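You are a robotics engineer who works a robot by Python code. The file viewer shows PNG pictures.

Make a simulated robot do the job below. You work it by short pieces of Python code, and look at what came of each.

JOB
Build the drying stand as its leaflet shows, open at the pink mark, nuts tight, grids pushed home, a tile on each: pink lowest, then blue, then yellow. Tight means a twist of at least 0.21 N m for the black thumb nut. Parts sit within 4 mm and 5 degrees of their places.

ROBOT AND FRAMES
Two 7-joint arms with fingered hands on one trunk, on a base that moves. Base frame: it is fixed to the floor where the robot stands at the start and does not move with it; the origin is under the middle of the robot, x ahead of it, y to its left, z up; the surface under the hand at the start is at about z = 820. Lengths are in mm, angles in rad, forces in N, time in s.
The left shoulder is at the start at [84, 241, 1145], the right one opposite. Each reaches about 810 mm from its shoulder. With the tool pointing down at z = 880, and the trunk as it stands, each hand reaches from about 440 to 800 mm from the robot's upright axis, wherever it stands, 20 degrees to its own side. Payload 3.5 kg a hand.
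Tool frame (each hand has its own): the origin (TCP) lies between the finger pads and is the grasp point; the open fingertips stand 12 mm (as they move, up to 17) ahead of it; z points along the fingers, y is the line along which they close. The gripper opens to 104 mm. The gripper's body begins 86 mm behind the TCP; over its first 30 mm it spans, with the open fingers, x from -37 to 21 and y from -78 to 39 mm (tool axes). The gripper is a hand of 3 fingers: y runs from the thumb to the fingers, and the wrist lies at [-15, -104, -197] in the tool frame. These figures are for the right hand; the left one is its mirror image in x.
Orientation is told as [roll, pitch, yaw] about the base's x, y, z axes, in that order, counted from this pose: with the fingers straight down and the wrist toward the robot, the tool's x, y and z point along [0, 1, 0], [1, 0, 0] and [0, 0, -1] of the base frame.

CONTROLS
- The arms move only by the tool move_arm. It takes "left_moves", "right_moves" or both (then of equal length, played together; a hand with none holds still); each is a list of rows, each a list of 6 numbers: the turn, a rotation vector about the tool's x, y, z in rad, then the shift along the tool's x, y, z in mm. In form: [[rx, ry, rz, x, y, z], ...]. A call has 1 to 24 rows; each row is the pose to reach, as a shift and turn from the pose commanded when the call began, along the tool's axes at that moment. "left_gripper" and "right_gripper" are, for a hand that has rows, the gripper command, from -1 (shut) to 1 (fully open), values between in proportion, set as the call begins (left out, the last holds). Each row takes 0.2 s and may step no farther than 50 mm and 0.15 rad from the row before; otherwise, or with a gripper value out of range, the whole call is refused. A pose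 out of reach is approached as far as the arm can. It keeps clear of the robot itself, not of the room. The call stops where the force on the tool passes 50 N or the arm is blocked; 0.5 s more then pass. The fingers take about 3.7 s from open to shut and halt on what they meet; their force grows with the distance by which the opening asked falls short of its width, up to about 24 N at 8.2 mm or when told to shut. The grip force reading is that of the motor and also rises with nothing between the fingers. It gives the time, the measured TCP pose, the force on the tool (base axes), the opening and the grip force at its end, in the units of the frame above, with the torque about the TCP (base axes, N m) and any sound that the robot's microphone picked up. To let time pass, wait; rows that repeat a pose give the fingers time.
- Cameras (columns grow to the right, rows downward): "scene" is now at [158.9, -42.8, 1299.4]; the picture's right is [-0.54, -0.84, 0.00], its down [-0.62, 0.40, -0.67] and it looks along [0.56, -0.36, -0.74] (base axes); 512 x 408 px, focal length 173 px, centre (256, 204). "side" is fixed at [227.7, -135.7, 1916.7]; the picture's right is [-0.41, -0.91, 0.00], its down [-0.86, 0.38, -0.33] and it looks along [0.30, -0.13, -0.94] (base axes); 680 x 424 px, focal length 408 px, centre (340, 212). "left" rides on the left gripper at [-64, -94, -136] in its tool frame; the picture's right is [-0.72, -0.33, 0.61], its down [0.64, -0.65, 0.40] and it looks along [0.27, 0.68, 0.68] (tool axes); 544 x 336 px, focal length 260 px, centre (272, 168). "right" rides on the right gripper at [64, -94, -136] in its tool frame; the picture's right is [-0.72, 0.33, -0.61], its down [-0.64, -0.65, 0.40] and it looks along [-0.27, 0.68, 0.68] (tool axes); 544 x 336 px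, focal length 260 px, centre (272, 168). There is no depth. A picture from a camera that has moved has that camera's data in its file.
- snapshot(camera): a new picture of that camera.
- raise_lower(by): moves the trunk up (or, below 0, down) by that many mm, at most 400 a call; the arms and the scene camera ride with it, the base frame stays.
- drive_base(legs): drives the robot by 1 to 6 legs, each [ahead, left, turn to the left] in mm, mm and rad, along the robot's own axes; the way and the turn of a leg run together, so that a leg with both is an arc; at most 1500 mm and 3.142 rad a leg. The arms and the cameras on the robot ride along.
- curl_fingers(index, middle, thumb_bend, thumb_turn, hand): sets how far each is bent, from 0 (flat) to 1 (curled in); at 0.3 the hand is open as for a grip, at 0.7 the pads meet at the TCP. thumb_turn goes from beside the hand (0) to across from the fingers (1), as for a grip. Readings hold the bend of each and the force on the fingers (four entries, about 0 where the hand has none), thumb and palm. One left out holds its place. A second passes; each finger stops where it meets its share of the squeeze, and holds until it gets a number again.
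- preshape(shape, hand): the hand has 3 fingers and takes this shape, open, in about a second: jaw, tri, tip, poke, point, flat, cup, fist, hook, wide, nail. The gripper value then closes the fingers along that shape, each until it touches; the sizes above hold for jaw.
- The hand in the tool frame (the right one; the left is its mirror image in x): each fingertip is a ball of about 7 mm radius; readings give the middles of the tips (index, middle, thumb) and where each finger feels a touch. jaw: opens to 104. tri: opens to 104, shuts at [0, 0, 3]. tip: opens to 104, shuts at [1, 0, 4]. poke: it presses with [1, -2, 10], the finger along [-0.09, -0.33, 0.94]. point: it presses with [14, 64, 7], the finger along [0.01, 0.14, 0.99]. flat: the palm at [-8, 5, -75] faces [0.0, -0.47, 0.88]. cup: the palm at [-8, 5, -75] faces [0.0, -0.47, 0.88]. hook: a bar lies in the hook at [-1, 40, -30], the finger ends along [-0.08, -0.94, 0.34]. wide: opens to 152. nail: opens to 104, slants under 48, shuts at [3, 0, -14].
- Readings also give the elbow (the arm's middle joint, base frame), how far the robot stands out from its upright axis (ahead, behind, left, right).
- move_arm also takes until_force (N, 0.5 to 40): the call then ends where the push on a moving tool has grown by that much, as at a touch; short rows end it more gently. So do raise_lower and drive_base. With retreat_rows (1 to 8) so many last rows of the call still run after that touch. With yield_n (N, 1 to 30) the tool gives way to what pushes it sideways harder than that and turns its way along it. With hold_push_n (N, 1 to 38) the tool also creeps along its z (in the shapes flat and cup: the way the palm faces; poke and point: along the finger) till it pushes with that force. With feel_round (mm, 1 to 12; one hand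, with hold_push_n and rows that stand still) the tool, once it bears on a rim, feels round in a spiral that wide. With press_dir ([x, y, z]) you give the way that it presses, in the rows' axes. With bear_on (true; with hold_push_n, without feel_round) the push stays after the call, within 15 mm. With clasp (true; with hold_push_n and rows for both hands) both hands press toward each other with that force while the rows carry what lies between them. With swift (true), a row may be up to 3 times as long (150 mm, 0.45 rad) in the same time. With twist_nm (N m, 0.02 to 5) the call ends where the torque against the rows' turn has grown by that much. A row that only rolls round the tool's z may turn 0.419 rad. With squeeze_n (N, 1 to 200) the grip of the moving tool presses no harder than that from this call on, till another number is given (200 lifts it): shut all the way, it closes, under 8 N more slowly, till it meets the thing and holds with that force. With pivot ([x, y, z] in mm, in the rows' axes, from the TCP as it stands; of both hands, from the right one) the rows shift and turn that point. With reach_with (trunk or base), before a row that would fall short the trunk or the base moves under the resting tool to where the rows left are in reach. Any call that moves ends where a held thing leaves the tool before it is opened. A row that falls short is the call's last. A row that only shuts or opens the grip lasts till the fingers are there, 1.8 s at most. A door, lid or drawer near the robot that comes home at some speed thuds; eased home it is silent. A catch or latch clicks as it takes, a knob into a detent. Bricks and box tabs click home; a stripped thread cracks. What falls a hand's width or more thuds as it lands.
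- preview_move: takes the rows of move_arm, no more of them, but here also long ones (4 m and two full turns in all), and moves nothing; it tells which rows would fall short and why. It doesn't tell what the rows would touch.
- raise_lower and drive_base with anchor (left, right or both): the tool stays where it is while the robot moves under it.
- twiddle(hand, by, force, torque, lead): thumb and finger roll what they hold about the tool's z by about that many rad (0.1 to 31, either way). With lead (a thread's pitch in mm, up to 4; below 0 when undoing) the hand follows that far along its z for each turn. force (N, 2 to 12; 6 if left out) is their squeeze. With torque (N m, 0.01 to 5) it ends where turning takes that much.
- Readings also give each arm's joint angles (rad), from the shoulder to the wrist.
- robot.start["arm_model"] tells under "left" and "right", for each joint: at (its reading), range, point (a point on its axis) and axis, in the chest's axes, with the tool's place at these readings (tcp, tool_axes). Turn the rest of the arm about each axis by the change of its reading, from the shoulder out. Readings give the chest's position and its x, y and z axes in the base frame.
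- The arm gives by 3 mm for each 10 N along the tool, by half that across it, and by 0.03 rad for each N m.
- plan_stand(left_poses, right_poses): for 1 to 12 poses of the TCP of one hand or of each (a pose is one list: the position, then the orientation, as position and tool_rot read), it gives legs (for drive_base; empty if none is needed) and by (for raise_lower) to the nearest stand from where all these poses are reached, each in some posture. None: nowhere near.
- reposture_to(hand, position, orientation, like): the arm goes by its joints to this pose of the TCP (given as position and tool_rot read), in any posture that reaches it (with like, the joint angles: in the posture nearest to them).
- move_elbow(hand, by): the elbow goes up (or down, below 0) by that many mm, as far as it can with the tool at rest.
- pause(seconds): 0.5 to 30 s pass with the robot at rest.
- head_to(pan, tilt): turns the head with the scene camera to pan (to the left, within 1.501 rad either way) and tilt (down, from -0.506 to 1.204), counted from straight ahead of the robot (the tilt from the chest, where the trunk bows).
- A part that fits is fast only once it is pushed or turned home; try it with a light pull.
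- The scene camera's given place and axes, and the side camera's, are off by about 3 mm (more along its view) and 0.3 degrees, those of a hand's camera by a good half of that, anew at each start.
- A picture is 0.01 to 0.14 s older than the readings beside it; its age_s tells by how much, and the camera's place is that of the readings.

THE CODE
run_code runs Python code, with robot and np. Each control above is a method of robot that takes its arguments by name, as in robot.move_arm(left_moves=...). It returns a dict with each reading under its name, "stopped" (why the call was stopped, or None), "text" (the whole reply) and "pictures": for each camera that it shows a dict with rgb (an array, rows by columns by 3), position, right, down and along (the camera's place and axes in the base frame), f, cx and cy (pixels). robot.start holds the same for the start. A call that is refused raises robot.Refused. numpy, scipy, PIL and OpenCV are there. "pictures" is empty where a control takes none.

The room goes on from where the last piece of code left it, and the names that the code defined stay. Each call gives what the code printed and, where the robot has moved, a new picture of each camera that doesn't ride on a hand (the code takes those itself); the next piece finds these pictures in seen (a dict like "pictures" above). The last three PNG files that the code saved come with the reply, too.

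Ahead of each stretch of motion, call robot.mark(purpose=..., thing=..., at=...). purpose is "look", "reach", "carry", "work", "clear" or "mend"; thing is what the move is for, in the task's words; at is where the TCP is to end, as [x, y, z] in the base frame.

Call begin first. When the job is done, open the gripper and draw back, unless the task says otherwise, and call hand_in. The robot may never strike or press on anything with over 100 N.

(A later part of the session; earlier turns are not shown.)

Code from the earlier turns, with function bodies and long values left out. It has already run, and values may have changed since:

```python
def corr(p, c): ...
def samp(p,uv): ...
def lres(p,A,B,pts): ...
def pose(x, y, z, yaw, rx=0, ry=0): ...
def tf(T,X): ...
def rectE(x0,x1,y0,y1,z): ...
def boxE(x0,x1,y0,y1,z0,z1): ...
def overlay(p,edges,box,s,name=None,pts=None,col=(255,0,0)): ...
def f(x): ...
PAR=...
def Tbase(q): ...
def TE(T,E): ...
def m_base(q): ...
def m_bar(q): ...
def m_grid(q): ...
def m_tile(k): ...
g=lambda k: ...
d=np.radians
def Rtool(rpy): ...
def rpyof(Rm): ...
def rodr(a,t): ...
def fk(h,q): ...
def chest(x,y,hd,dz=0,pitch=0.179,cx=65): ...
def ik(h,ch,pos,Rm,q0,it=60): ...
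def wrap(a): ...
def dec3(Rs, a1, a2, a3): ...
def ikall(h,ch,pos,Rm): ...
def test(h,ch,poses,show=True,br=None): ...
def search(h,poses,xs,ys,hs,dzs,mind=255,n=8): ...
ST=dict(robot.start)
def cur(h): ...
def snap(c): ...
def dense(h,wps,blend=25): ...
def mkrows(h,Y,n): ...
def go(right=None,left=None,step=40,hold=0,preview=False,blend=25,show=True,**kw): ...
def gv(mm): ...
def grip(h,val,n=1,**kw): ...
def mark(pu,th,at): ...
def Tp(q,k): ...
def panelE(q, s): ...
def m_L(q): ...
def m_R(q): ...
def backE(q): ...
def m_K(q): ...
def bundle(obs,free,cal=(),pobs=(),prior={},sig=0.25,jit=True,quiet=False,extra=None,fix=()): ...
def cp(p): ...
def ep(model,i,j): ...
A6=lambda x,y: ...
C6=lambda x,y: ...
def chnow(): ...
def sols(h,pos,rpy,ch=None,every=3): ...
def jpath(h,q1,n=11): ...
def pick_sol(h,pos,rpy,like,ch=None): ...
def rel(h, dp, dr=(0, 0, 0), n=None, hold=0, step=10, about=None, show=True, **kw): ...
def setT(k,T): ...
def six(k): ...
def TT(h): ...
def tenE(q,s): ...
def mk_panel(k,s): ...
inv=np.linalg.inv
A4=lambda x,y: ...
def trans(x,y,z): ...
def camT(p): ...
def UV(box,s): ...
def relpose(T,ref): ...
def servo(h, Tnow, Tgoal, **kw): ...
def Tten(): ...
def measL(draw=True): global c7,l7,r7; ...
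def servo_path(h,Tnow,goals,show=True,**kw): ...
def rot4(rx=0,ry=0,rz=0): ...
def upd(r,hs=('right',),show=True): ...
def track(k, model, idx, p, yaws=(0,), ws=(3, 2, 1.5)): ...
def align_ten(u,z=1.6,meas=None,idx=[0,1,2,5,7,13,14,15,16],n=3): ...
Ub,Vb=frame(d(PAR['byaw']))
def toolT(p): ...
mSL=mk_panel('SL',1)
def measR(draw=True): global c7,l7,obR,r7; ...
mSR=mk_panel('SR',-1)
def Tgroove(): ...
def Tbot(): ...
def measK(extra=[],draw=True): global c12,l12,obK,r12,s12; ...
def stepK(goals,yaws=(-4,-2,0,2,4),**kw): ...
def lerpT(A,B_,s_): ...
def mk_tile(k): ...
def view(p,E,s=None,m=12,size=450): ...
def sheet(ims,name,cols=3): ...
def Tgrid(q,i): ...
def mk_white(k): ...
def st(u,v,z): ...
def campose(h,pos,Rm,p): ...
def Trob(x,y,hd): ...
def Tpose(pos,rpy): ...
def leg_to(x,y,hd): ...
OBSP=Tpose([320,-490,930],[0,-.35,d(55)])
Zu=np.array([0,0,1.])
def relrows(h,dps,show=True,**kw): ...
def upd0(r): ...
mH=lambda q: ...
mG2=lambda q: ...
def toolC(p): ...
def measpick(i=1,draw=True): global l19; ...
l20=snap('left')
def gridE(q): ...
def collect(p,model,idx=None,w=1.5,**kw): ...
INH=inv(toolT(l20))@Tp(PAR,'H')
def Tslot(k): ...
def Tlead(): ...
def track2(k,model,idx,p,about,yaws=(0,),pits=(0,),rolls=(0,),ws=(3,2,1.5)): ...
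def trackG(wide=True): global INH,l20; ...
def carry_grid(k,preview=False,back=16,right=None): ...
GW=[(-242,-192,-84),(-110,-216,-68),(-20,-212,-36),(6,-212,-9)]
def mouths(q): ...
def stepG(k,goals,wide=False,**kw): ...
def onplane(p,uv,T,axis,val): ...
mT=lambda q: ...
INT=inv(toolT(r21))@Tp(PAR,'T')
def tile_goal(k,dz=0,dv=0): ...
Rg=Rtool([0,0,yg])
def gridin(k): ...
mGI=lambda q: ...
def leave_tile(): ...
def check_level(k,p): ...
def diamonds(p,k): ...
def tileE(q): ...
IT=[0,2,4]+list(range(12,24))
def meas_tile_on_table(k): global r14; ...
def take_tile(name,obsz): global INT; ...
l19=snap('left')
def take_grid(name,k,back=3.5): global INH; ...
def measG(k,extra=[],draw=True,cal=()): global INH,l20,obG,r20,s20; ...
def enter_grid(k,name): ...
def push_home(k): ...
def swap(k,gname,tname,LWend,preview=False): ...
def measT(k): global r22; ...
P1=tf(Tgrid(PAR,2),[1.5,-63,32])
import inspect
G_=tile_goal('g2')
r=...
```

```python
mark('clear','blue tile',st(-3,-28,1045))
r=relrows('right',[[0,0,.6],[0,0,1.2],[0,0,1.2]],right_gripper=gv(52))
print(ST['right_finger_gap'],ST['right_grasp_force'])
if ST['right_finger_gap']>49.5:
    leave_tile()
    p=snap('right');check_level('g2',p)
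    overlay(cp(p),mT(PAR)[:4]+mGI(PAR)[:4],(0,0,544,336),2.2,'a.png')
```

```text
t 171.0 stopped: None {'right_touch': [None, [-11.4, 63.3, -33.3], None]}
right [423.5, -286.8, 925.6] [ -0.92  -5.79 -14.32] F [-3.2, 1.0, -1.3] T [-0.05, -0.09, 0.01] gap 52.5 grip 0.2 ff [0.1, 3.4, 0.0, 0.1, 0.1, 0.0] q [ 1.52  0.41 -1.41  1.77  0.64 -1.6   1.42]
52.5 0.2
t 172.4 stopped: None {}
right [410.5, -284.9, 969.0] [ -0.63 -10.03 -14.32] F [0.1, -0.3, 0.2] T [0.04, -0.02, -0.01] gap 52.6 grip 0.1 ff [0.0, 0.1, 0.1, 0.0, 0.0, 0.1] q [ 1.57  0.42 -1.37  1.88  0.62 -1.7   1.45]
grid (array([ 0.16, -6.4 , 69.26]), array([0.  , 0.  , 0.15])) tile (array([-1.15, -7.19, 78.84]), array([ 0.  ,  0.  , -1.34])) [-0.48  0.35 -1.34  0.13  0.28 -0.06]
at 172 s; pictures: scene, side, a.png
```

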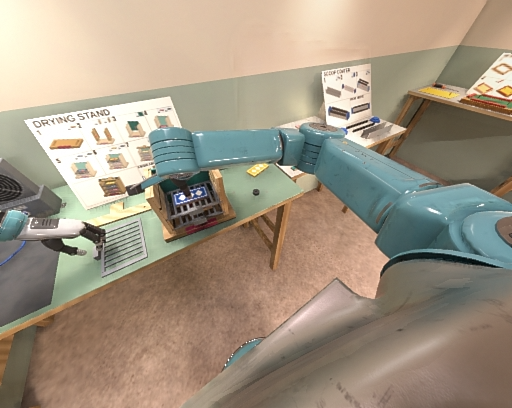

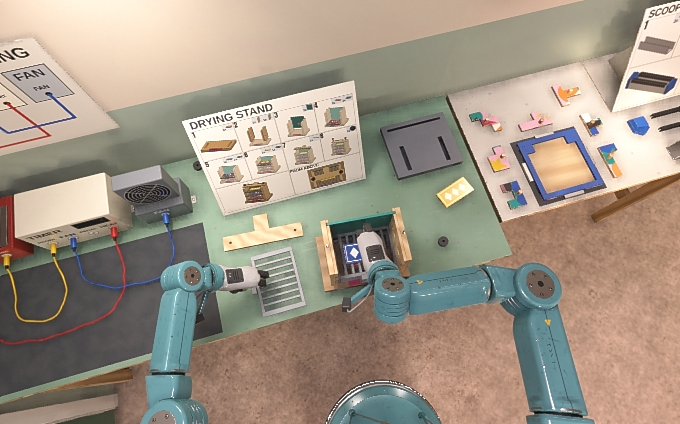

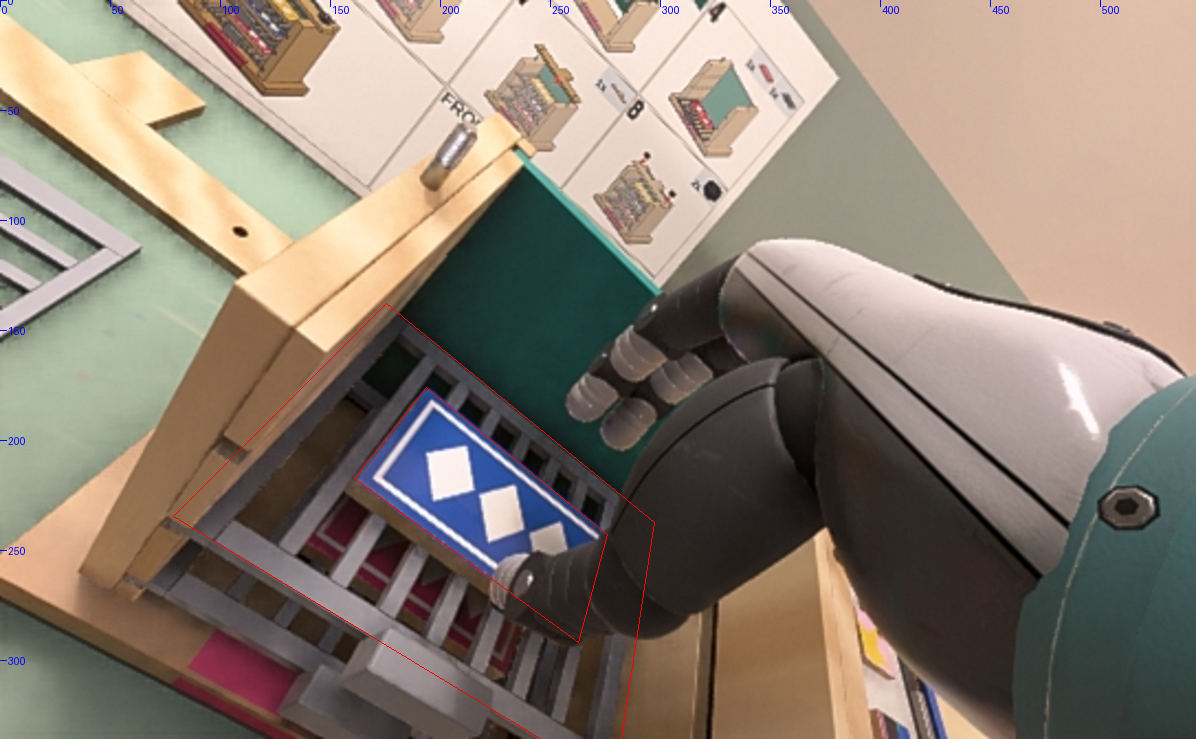

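```python
setT('H',Tgrid(PAR,2)); measpick(3)
print(PAR['yx'],PAR['yy'],PAR['yyaw'],PAR['tiz'])
Gu=tf(pose(PAR['yx'],PAR['yy'],PAR['tiz'],PAR['yyaw']),[-2.5,.5,1.3]); Ru=Rtool([0,0,d(PAR['yyaw']+.7)])@rodr([1,0,0],d(-.8))
RW=[(st(-3,-28,1045),None),(st(130,-50,1060),[0,0,0]),(Gu+[0,0,130],Ru),(Gu+[0,0,24],Ru)]
go(right=RW,blend=18,step=36,preview=True)
print(Gu, INH, GW, OBSP)
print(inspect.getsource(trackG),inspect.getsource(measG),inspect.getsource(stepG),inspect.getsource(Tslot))
```

```text
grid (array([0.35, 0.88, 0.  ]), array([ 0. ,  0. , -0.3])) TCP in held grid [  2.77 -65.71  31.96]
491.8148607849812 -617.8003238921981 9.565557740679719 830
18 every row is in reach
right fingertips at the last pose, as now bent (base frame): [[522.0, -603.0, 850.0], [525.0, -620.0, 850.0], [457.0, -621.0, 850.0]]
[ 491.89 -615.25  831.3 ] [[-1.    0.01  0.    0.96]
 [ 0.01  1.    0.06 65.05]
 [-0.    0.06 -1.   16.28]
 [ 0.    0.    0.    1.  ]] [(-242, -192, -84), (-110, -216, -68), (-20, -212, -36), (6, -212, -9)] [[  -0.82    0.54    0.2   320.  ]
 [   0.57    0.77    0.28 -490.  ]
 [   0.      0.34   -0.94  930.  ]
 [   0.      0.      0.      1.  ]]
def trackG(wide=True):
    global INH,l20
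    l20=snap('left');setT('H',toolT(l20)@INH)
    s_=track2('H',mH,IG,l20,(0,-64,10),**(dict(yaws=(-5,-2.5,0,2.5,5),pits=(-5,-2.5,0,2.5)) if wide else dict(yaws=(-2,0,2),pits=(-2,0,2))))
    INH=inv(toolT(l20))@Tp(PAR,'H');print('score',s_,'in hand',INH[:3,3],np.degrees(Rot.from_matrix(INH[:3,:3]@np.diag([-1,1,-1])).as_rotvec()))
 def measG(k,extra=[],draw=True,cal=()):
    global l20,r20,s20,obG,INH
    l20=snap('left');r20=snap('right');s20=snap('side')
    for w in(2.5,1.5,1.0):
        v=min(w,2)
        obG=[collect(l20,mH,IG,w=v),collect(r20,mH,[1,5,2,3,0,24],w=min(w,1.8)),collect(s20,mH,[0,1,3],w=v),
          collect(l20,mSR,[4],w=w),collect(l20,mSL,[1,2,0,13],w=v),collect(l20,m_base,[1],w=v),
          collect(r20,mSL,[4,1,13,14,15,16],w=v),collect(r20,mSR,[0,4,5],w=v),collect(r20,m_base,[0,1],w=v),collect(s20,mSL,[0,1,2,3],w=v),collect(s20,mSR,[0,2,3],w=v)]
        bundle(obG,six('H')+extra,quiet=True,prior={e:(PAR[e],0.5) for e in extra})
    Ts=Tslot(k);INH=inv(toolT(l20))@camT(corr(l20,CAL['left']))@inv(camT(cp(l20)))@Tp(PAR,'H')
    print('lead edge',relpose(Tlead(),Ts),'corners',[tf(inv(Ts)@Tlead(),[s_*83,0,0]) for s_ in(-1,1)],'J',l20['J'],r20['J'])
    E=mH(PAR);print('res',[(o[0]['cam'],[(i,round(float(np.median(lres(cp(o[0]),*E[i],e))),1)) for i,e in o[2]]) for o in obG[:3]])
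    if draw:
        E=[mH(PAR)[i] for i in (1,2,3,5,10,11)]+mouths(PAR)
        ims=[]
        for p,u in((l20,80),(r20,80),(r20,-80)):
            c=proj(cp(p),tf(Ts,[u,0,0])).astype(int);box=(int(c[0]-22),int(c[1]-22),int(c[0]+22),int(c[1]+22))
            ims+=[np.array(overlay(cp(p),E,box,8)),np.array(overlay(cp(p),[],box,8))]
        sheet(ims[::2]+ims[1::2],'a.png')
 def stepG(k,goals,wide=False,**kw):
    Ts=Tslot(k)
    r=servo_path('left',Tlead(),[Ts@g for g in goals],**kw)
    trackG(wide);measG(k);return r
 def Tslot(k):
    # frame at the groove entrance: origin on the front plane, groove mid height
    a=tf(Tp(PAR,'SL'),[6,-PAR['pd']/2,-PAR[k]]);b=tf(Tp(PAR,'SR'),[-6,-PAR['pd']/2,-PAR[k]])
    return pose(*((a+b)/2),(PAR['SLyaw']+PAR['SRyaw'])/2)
at 172 s; pictures: scene, side, a.png
```

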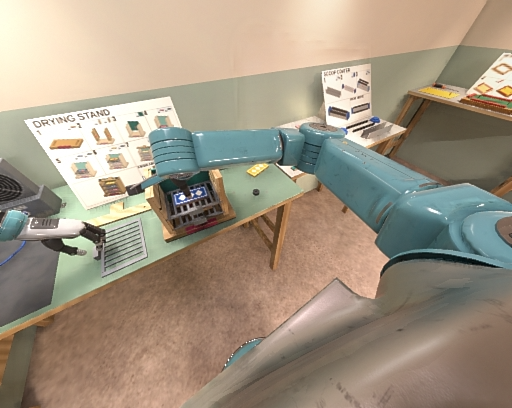

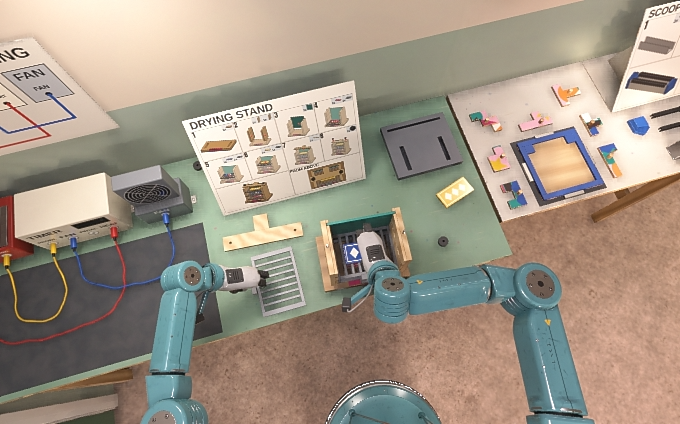

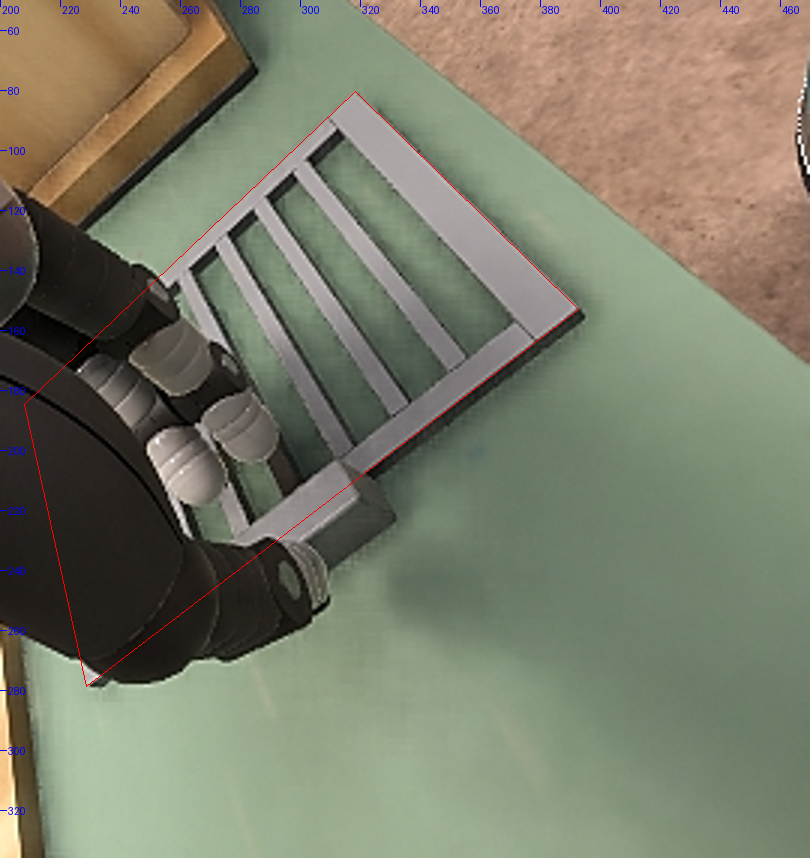

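```python
mark('reach','yellow tile',Gu)
go(right=RW,blend=18,step=36,right_gripper=gv(63))
M=meas_tile_on_table('y')
```

```text
t 176.4 stopped: None {}
right [492.2, -614.6, 853.4] [ 0.34 -0.4  10.03] F [-1.3, -1.3, 0.0] T [0.03, -0.01, -0.01] gap 62.2 grip 0.2 ff [0.0, 0.1, 0.0, 0.0, 0.1, 0.1] q [ 1.33  0.76 -1.05  0.88  1.38 -0.92 -0.29]
tile in tool [-2.32  1.35 24.46] 0.4072681000121463
at 176 s; pictures: scene, side, a.png
```

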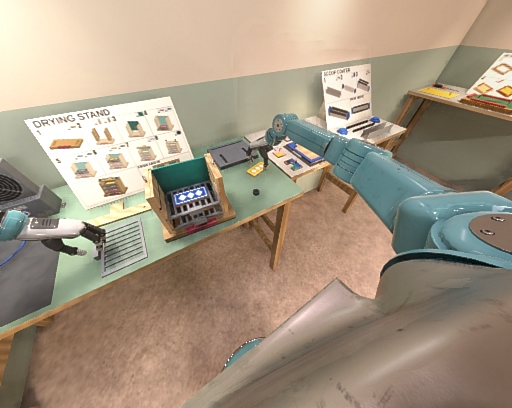

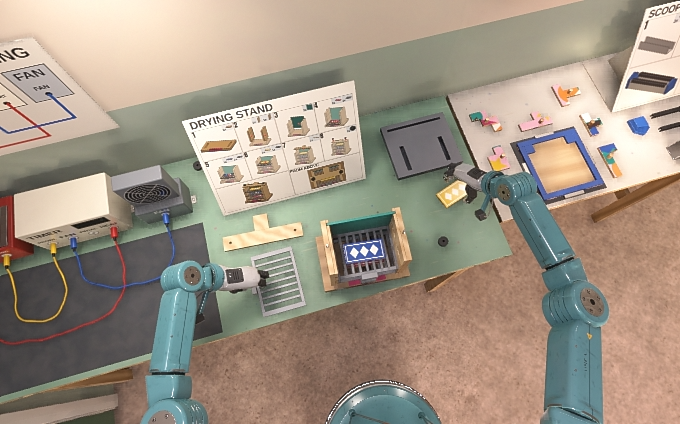

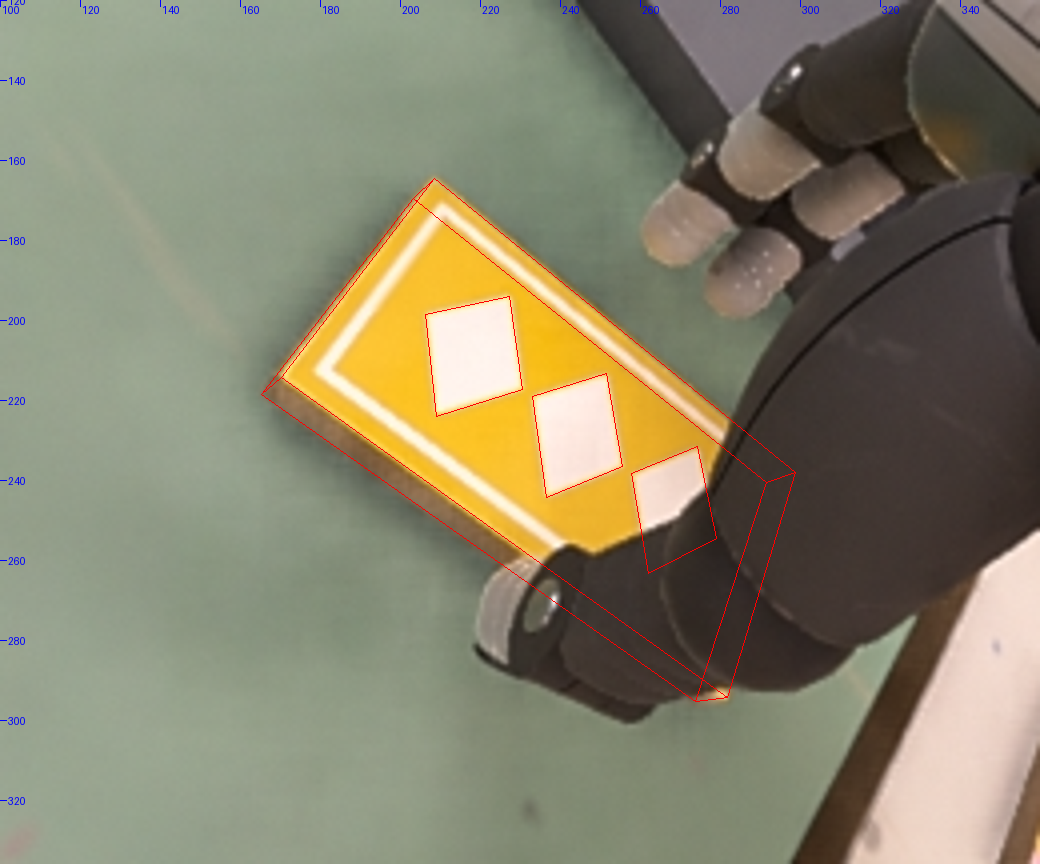

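```python
print([Tslot(k)[2,3] for k in('g1','g2','g3')])
print(take_tile('yellow tile',995))
```

```text
[np.float64(956.2206493136214), np.float64(908.1405402732756), np.float64(859.8815110822566)]
[1.7 1.  0. ] 0.7208193670969595
t 178.3 stopped: stopped in row 7 (right hand): the force on the tool changed by as much as was asked; the commanded pose now lies on the row's line, as far along as the tool got {'right_touch': [None, [-10.5, 37.8, 12.0], None]}
right [492.9, -613.9, 832.0] [ 0.34 -0.69 10.89] F [0.5, -0.1, 0.8] T [0.0, 0.0, -0.04] gap 62.6 grip 0.0 ff [0.0, 0.5, 0.0, 0.0, 0.3, 0.0] q [ 1.3   0.72 -1.03  0.81  1.4  -0.88 -0.36]
t 180.0 stopped: None {'left_mean force': [-0.16, 0.23, 0.25], 'right_mean force': [0.1, 0.09, 0.25], 'right_touch': [[6.0, 24.4, 4.0], [-11.0, 22.6, 4.6], [0.3, -26.2, 2.8]]}
right [492.9, -613.9, 832.4] [ 0.34 -0.69 10.89] F [-1.8, 0.7, 0.8] T [0.01, 0.0, 0.02] gap 43.9 grip 10.0 ff [6.4, 3.5, 0.1, 0.0, 9.8, 0.1] q [ 1.3   0.72 -1.03  0.81  1.4  -0.88 -0.36]
t 183.2 stopped: None {'right_touch': [[6.3, 23.9, 3.8], [-10.3, 22.9, 4.9], [0.1, -26.2, 3.0]]}
right [320.5, -488.8, 995.5] [ -0.11 -19.94  54.89] F [-0.4, -0.9, 0.3] T [-0.02, 0.0, 0.0] gap 44.3 grip 10.1 ff [6.6, 3.7, 0.1, 0.0, 10.4, 0.1] q [ 1.02  1.31 -0.73  1.82  2.09 -0.96 -0.79]
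[[-1.   -0.01 -0.01 -2.94]
 [-0.02  1.    0.01 -1.39]
 [ 0.01  0.01 -1.    2.55]
 [ 0.    0.    0.    1.  ]]
True
at 183 s; pictures: scene, side, b.png
```

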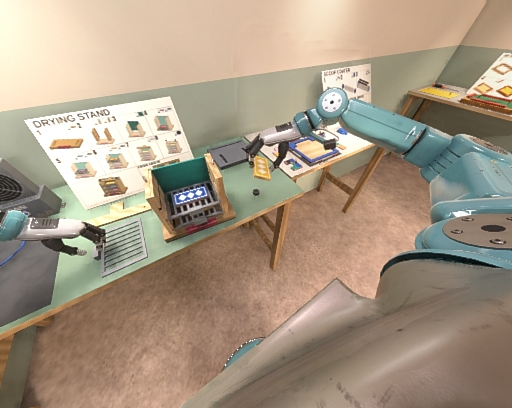

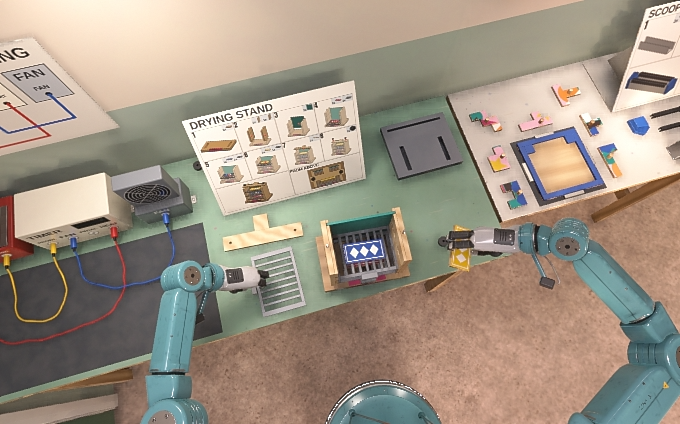

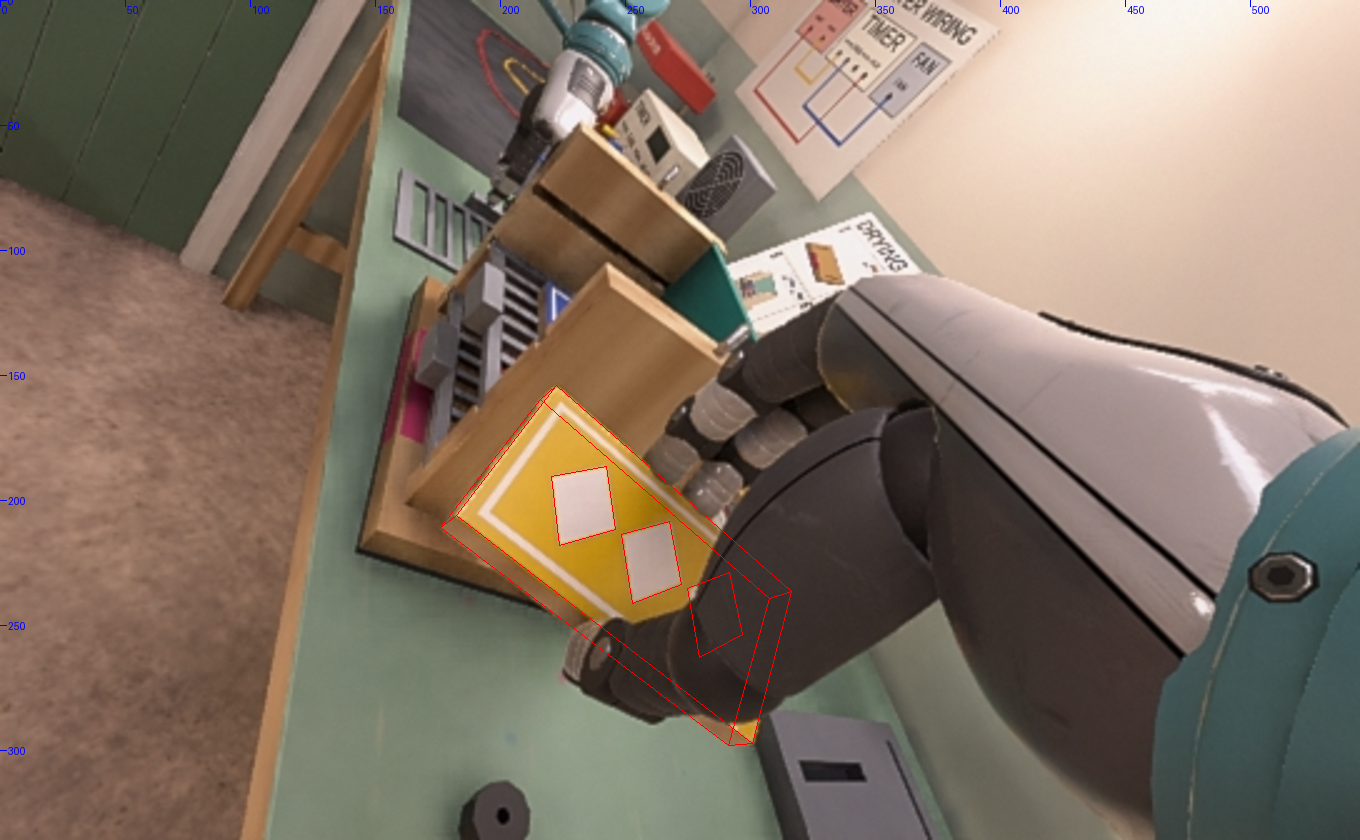

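```python
measpick(3,False)
TH=Tp(PAR,'H');pc=tf(inv(TH),toolC(l19)[:3,3]);dp=TH[:3,:3]@(np.array([1.5,-63.3,13.6])-pc)
print(dp)
mark('reach','top grid',np.array(ST['left_position'])+dp)
lat=np.r_[dp[:2],0]
relrows('left',[lat*.7+dp[2]*Zu*.3,lat+dp[2]*Zu*.65,lat+dp[2]*Zu*.9,dp])
measpick(3)
```

```text
grid (array([0.13, 1.25, 0.  ]), array([ 0.  ,  0.  , -0.29])) TCP in held grid [  2.88 -65.68  31.97]
[  1.01  -2.56 -18.37]
t 184.3 stopped: None {'right_touch': [[5.6, 23.8, 3.6], [-11.1, 22.7, 3.7], [-0.4, -26.1, 3.1]]}
left [469.3, 3.8, 838.5] [  0.06   0.17 -97.92] F [0.6, -0.2, 0.2] T [0.0, -0.03, 0.0] gap 23.0 grip 0.0 ff [0.0, 0.1, 0.1, 0.0, 0.0, 0.0] q [ 1.46  0.53 -1.37  0.83  2.   -1.32 -1.44]
grid (array([0.34, 1.3 , 0.  ]), array([ 0.  ,  0.  , -0.27])) TCP in held grid [  1.63 -63.98  13.24]
at 184 s; pictures: scene, side, a.png
```

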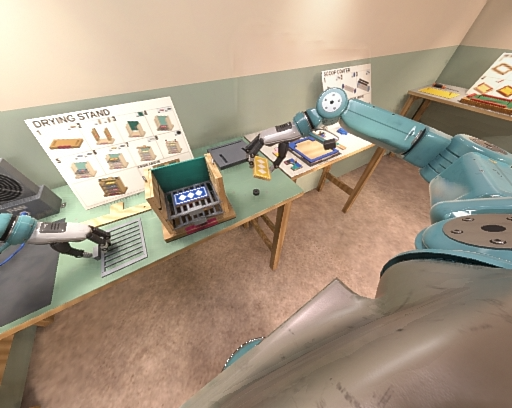

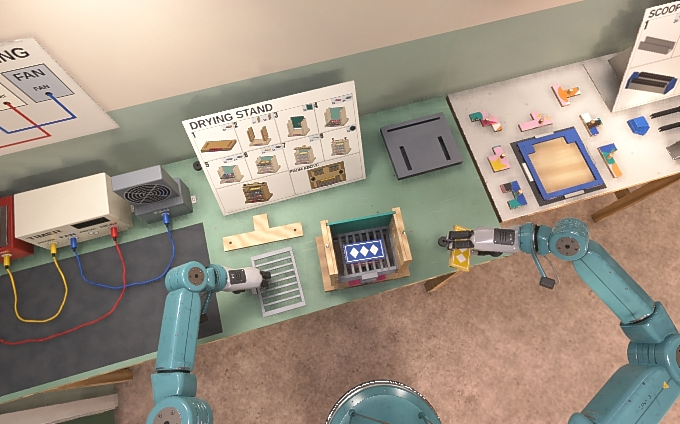

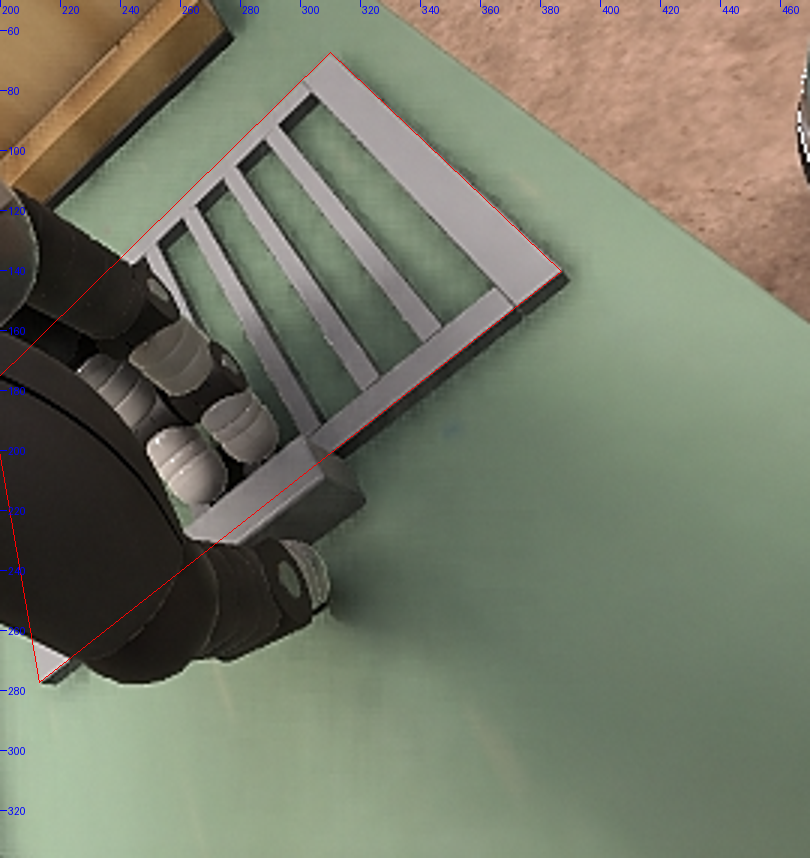

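```python
take_grid('top grid','g1',back=0)
overlay(cp(l20),mH(PAR)[:4],(150,20,470,336),3,'a.png')
carry_grid('g1',preview=True)
```

```text
t 186.1 stopped: None {'left_mean force': [0.09, 0.09, 0.26], 'left_touch': [[-5.1, 6.3, 3.9], [11.2, 5.6, 3.5], [0.0, -7.7, 1.4]], 'right_mean force': [-0.02, -0.09, -0.22], 'right_touch': [[5.9, 24.0, 4.2], [-10.8, 23.2, 4.3], [0.2, -26.2, 2.6]]}
left [469.2, 3.8, 838.5] [  0.06   0.17 -97.92] F [-0.4, -0.1, 0.0] T [-0.01, -0.02, 0.02] gap 10.1 grip 15.0 ff [8.8, 4.7, 0.0, 0.1, 13.7, 0.0] q [ 1.46  0.54 -1.37  0.83  2.   -1.32 -1.44]
t 187.3 stopped: None {'left_touch': [[-5.0, 7.1, 2.6], [11.1, 5.7, 3.3], [-0.4, -7.4, 2.9]], 'right_touch': [[5.8, 24.3, 4.2], [-10.6, 23.0, 4.1], [0.3, -25.4, 3.2]]}
left [471.9, 8.2, 878.9] [  0.     0.17 -97.92] F [-0.4, -0.9, -1.0] T [0.02, -0.01, 0.03] gap 10.0 grip 15.1 ff [9.3, 4.5, 0.0, 0.0, 13.8, 0.0] q [ 1.52  0.57 -1.34  0.89  1.99 -1.38 -1.38]
score 89 in hand [ 3.31 64.73 15.75] [ 2.74 -0.39 -1.15]
least clearance 13.895882352109018
every row is in reach
at 187 s; pictures: scene, side, a.png
```

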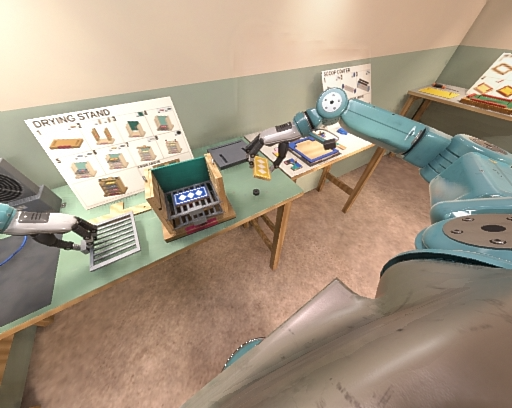

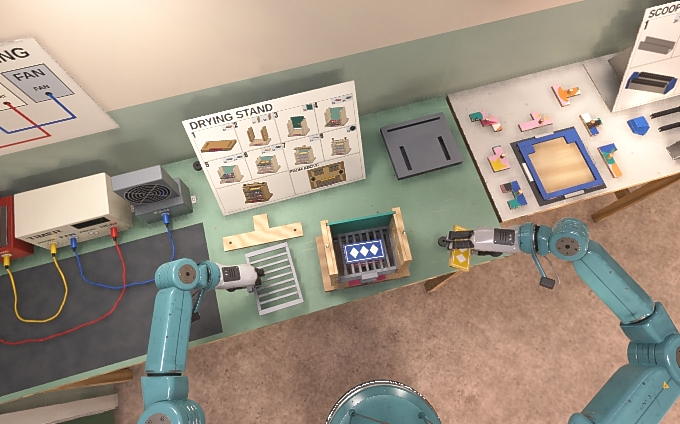

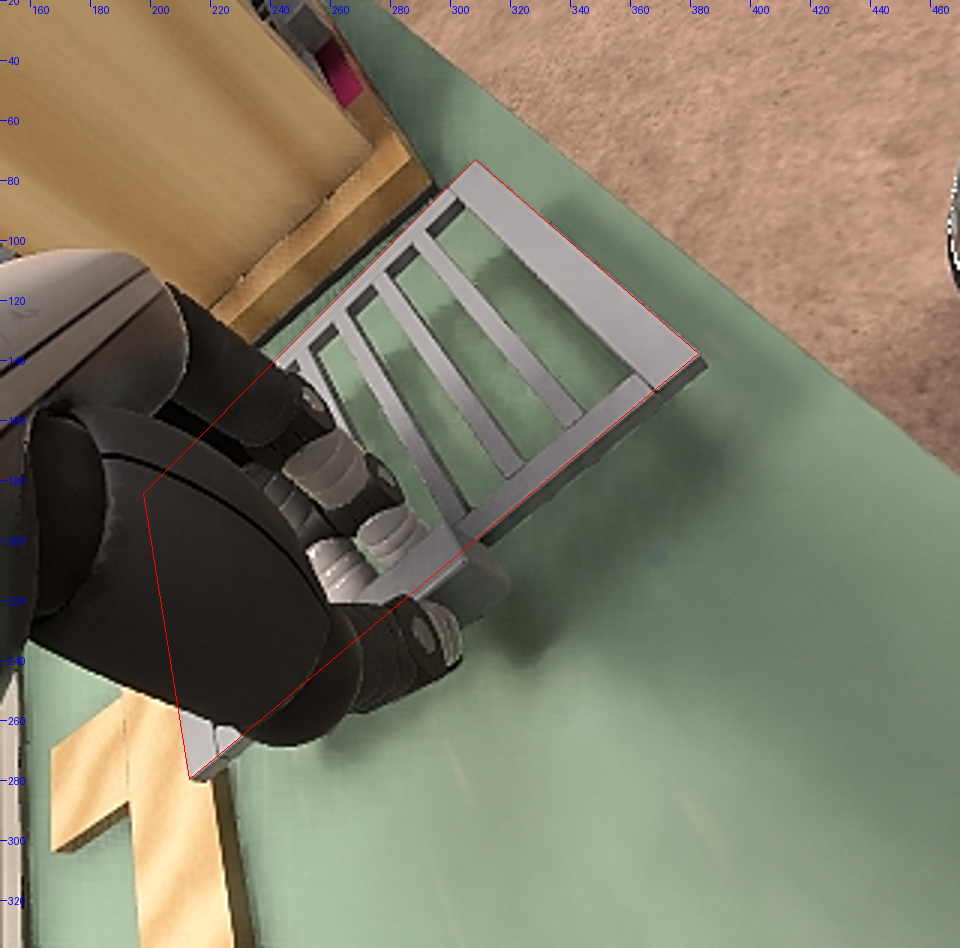

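```python
if carry_grid('g1'):
    trackG(); measG('g1')
```

```text
least clearance 13.895882352109018
every row is in reach
t 192.6 stopped: None {'left_touch': [[-6.3, 5.9, 2.9], [10.5, 6.9, 3.0], [0.4, -6.3, 2.5]], 'right_touch': [[6.0, 23.9, 4.1], [-11.1, 23.2, 4.1], [0.2, -26.3, 2.8]]}
left [231.4, -246.0, 974.2] [  0.69  -2.75 -15.24] F [-0.2, 0.6, -0.8] T [0.0, 0.03, 0.0] gap 9.8 grip 15.5 ff [8.6, 5.4, 0.1, 0.1, 13.9, 0.0] q [ 1.83  0.07 -1.56  2.14  0.99 -1.76  1.85]
score 92 in hand [ 0.57 64.66 17.27] [ 4.04 -0.81  0.89]
lead edge (array([  5.84, -17.57,  -0.15]), array([-1.22, -0.04, -2.21])) corners [array([-77.1 , -14.36,  -0.24]), array([ 88.78, -20.77,  -0.05])] J [-0.31  0.53 -0.42  0.01  0.01 -0.01] [ 0.85 -0.85 -1.47  0.07  0.05 -0.02]
res [('left', [(0, 0.5), (1, 0.1), (2, 0.0), (3, -0.3), (4, -0.1), (12, -0.5), (13, 0.3), (24, 0.0), (25, 0.2), (26, -0.2), (27, -0.1), (28, -0.1)]), ('right', [(1, 0.2), (5, -0.3), (2, -0.1), (3, 0.1), (0, 0.0), (24, -0.0)]), ('side', [(0, -0.4), (1, -0.1), (3, -0.1)])]
at 193 s; pictures: scene, side, a.png
```

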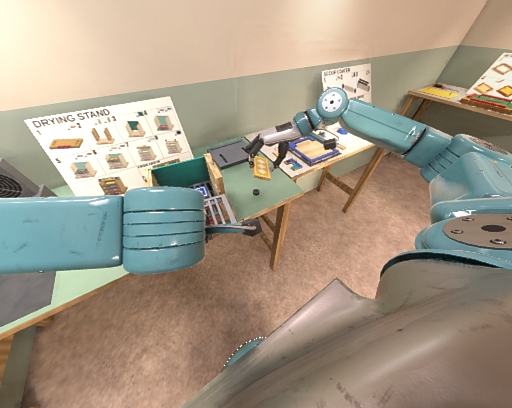

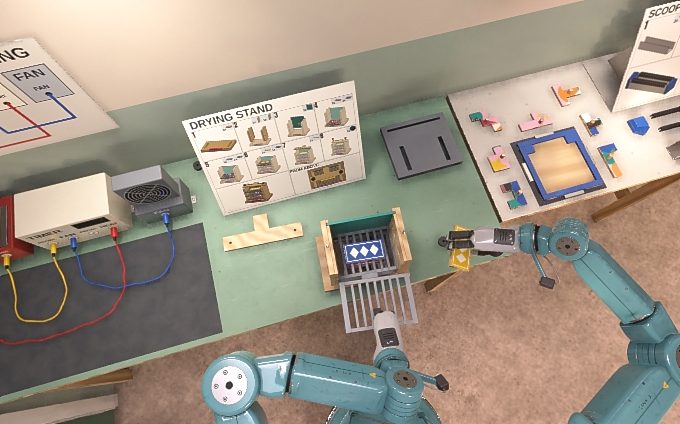

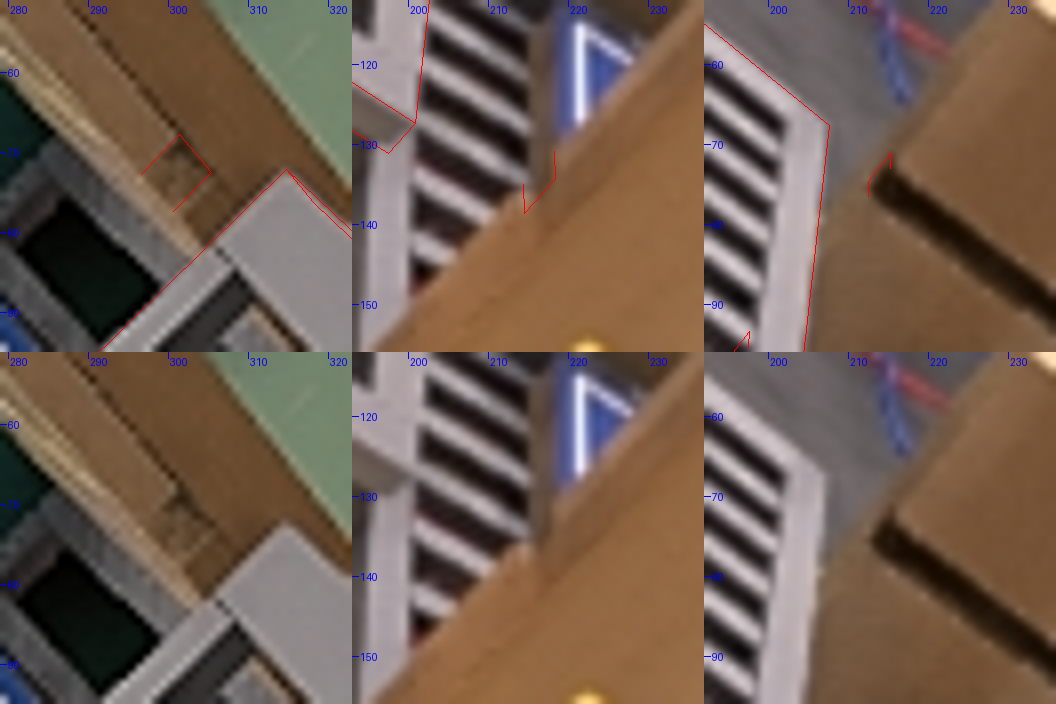

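```python
r=enter_grid('g1','top grid')
```

```text
t 193.5 stopped: None {'left_touch': [[-5.7, 6.2, 3.0], [10.9, 5.9, 3.8], [-0.3, -7.3, 2.5]], 'right_touch': [[5.7, 23.7, 4.2], [-11.1, 23.1, 4.1], [0.3, -25.5, 2.9]]}
left [244.1, -247.2, 971.4] [  0.57  -4.07 -13.01] F [0.1, 0.5, -1.2] T [-0.02, 0.06, 0.01] gap 10.0 grip 14.4 ff [8.8, 5.3, 0.0, 0.1, 14.0, 0.0] q [ 1.83  0.07 -1.58  2.11  0.96 -1.76  1.85]
score 94 in hand [ 1.98 64.76 17.02] [ 3.53  0.05 -0.37]
lead edge (array([-3.11, -2.72,  0.78]), array([0.3 , 0.63, 1.27])) corners [array([-86.09,  -4.57,   1.69]), array([79.86, -0.88, -0.12])] J [-0.54  1.09 -1.42 -0.01  0.02  0.03] [ 1.02 -0.61 -1.31  0.08  0.07 -0.05]
res [('left', [(0, 0.3), (1, 0.1), (2, 0.0), (3, -0.1), (4, -0.2), (12, -0.7), (13, 0.4), (24, -0.1), (25, 0.1), (26, -0.1), (27, -0.0), (28, -0.0)]), ('right', [(1, 0.2), (5, -0.2), (2, -0.2), (3, 0.0), (0, -0.0), (24, -0.1)]), ('side', [(0, -0.1), (1, -0.1), (3, -0.0)])]
at 194 s; pictures: scene, side, a.png
```

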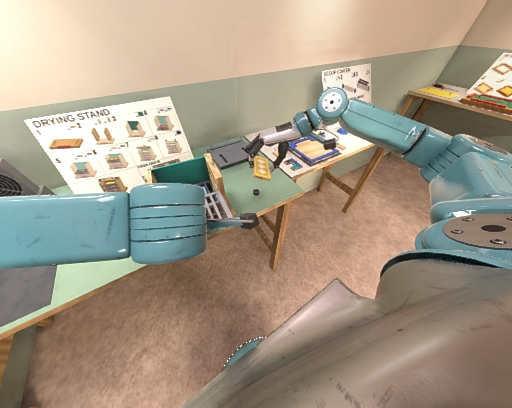

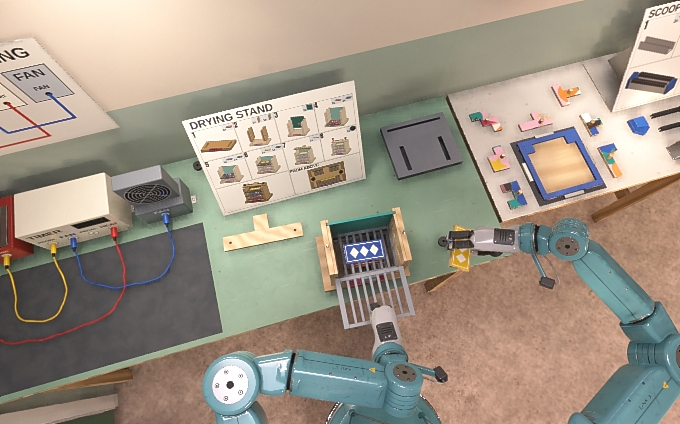

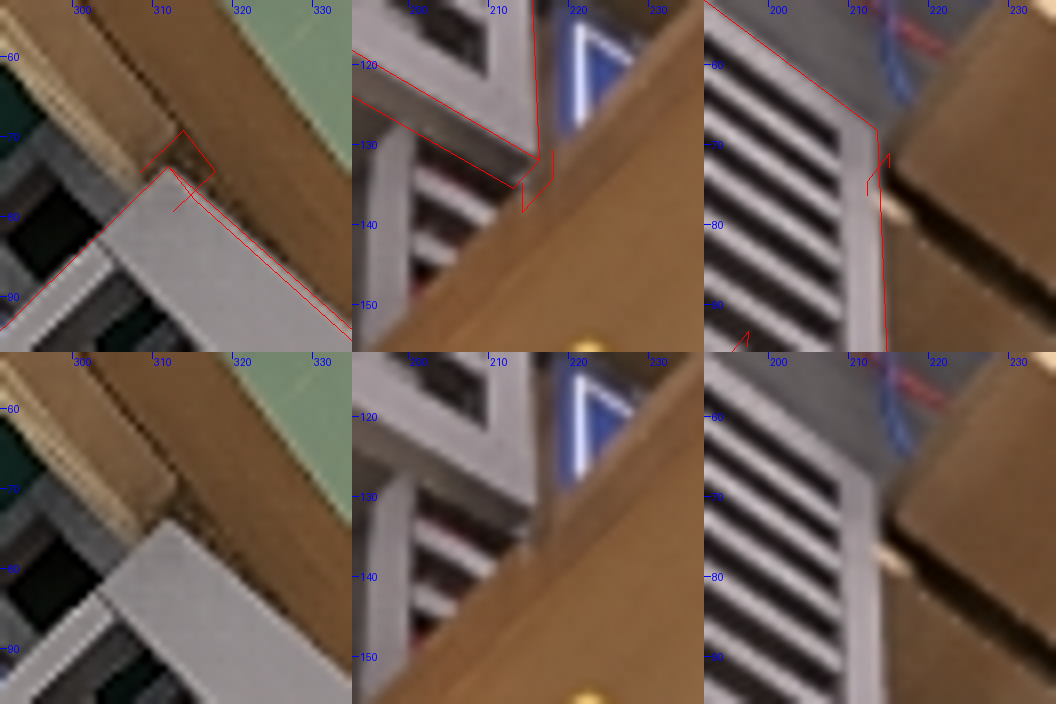

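```python
g0=inv(Tslot('g1'))@Tlead();g1_=trans(-0.4,-2.0,0)
stepG('g1',[lerpT(g0,g1_,s_) for s_ in(.5,1)])
p_,r_=relpose(Tlead(),Tslot('g1'))
if abs(p_[0])<1.6 and abs(p_[2])<1.3 and abs(r_[1])<.6 and p_[1]<-.5:
    mark('work','top grid',st(0,-69,ST['left_position'][2]))
    stepG('g1',[trans(0,v,0.1)@rot4(rx=0.2) for v in(-1,0,2,5,9,13)],until_force=2)
```

```text
t 194.2 stopped: None {'left_touch': [[-5.8, 6.1, 3.1], [11.6, 5.9, 2.4], [0.2, -7.1, 3.0]], 'right_touch': [[6.4, 24.5, 4.2], [-11.3, 23.0, 3.7], [-0.9, -26.1, 2.9]]}
left [244.8, -247.1, 971.8] [  0.    -3.67 -13.92] F [0.6, -0.4, 0.0] T [0.0, 0.0, 0.01] gap 10.0 grip 15.0 ff [8.7, 5.4, 0.0, 0.1, 14.1, 0.0] q [ 1.82  0.09 -1.57  2.12  0.96 -1.74  1.84]
score 90 in hand [ 1.98 64.5  16.81] [ 3.73 -0.27 -0.27]
lead edge (array([-1.14, -2.58,  0.67]), array([-0.11, -0.18,  0.37])) corners [array([-84.14,  -3.11,   0.41]), array([81.86, -2.05,  0.92])] J [ 0.37  0.25 -1.13 -0.03 -0.01  0.02] [ 1.05 -0.72 -1.33  0.06  0.06 -0.04]
res [('left', [(0, 0.4), (1, 0.1), (2, 0.0), (3, -0.2), (4, -0.2), (12, -0.7), (13, -0.0), (24, -0.0), (25, 0.1), (26, -0.1), (27, -0.1), (28, 0.0)]), ('right', [(1, 0.2), (5, -0.4), (2, -0.2), (3, 0.1), (0, -0.1), (24, -0.1)]), ('side', [(0, -0.2), (1, -0.0), (3, -0.1)])]
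t 196.0 stopped: None {'left_touch': [[-6.0, 6.0, 3.2], [11.0, 5.3, 3.2], [0.4, -6.6, 2.7]], 'right_touch': [[5.8, 23.7, 4.3], [-11.0, 22.4, 4.3], [0.1, -26.8, 2.7]]}
left [259.4, -252.1, 970.1] [ -0.17  -4.01 -14.38] F [0.2, 0.1, 0.0] T [0.01, 0.03, 0.01] gap 10.0 grip 15.8 ff [8.7, 5.4, 0.0, 0.0, 14.1, 0.0] q [ 1.82  0.1  -1.58  2.08  0.93 -1.7   1.79]
score 95 in hand [ 1.99 64.62 15.74] [ 2.4  -0.04 -0.3 ]
lead edge (array([ 0.43, 12.57,  0.69]), array([ 1.08, -0.41, -0.2 ])) corners [array([-82.57,  12.86,   0.1 ]), array([83.43, 12.27,  1.28])] J [ 0.39  0.52 -0.77 -0.08  0.1   0.04] [ 0.88 -0.56 -1.29  0.11  0.1  -0.04]
res [('left', [(0, 0.2), (1, -0.1), (2, 0.5), (3, -0.1), (4, -0.1), (13, -0.0), (24, 0.0), (25, 0.0), (26, -0.1), (27, 0.1), (28, 0.2)]), ('right', [(1, 0.3), (5, -0.4), (2, -0.3), (3, 0.2), (0, -0.1), (24, 0.0)]), ('side', [(0, -0.4), (1, -0.1), (3, -0.1)])]
at 196 s; pictures: scene, side, a.png
```

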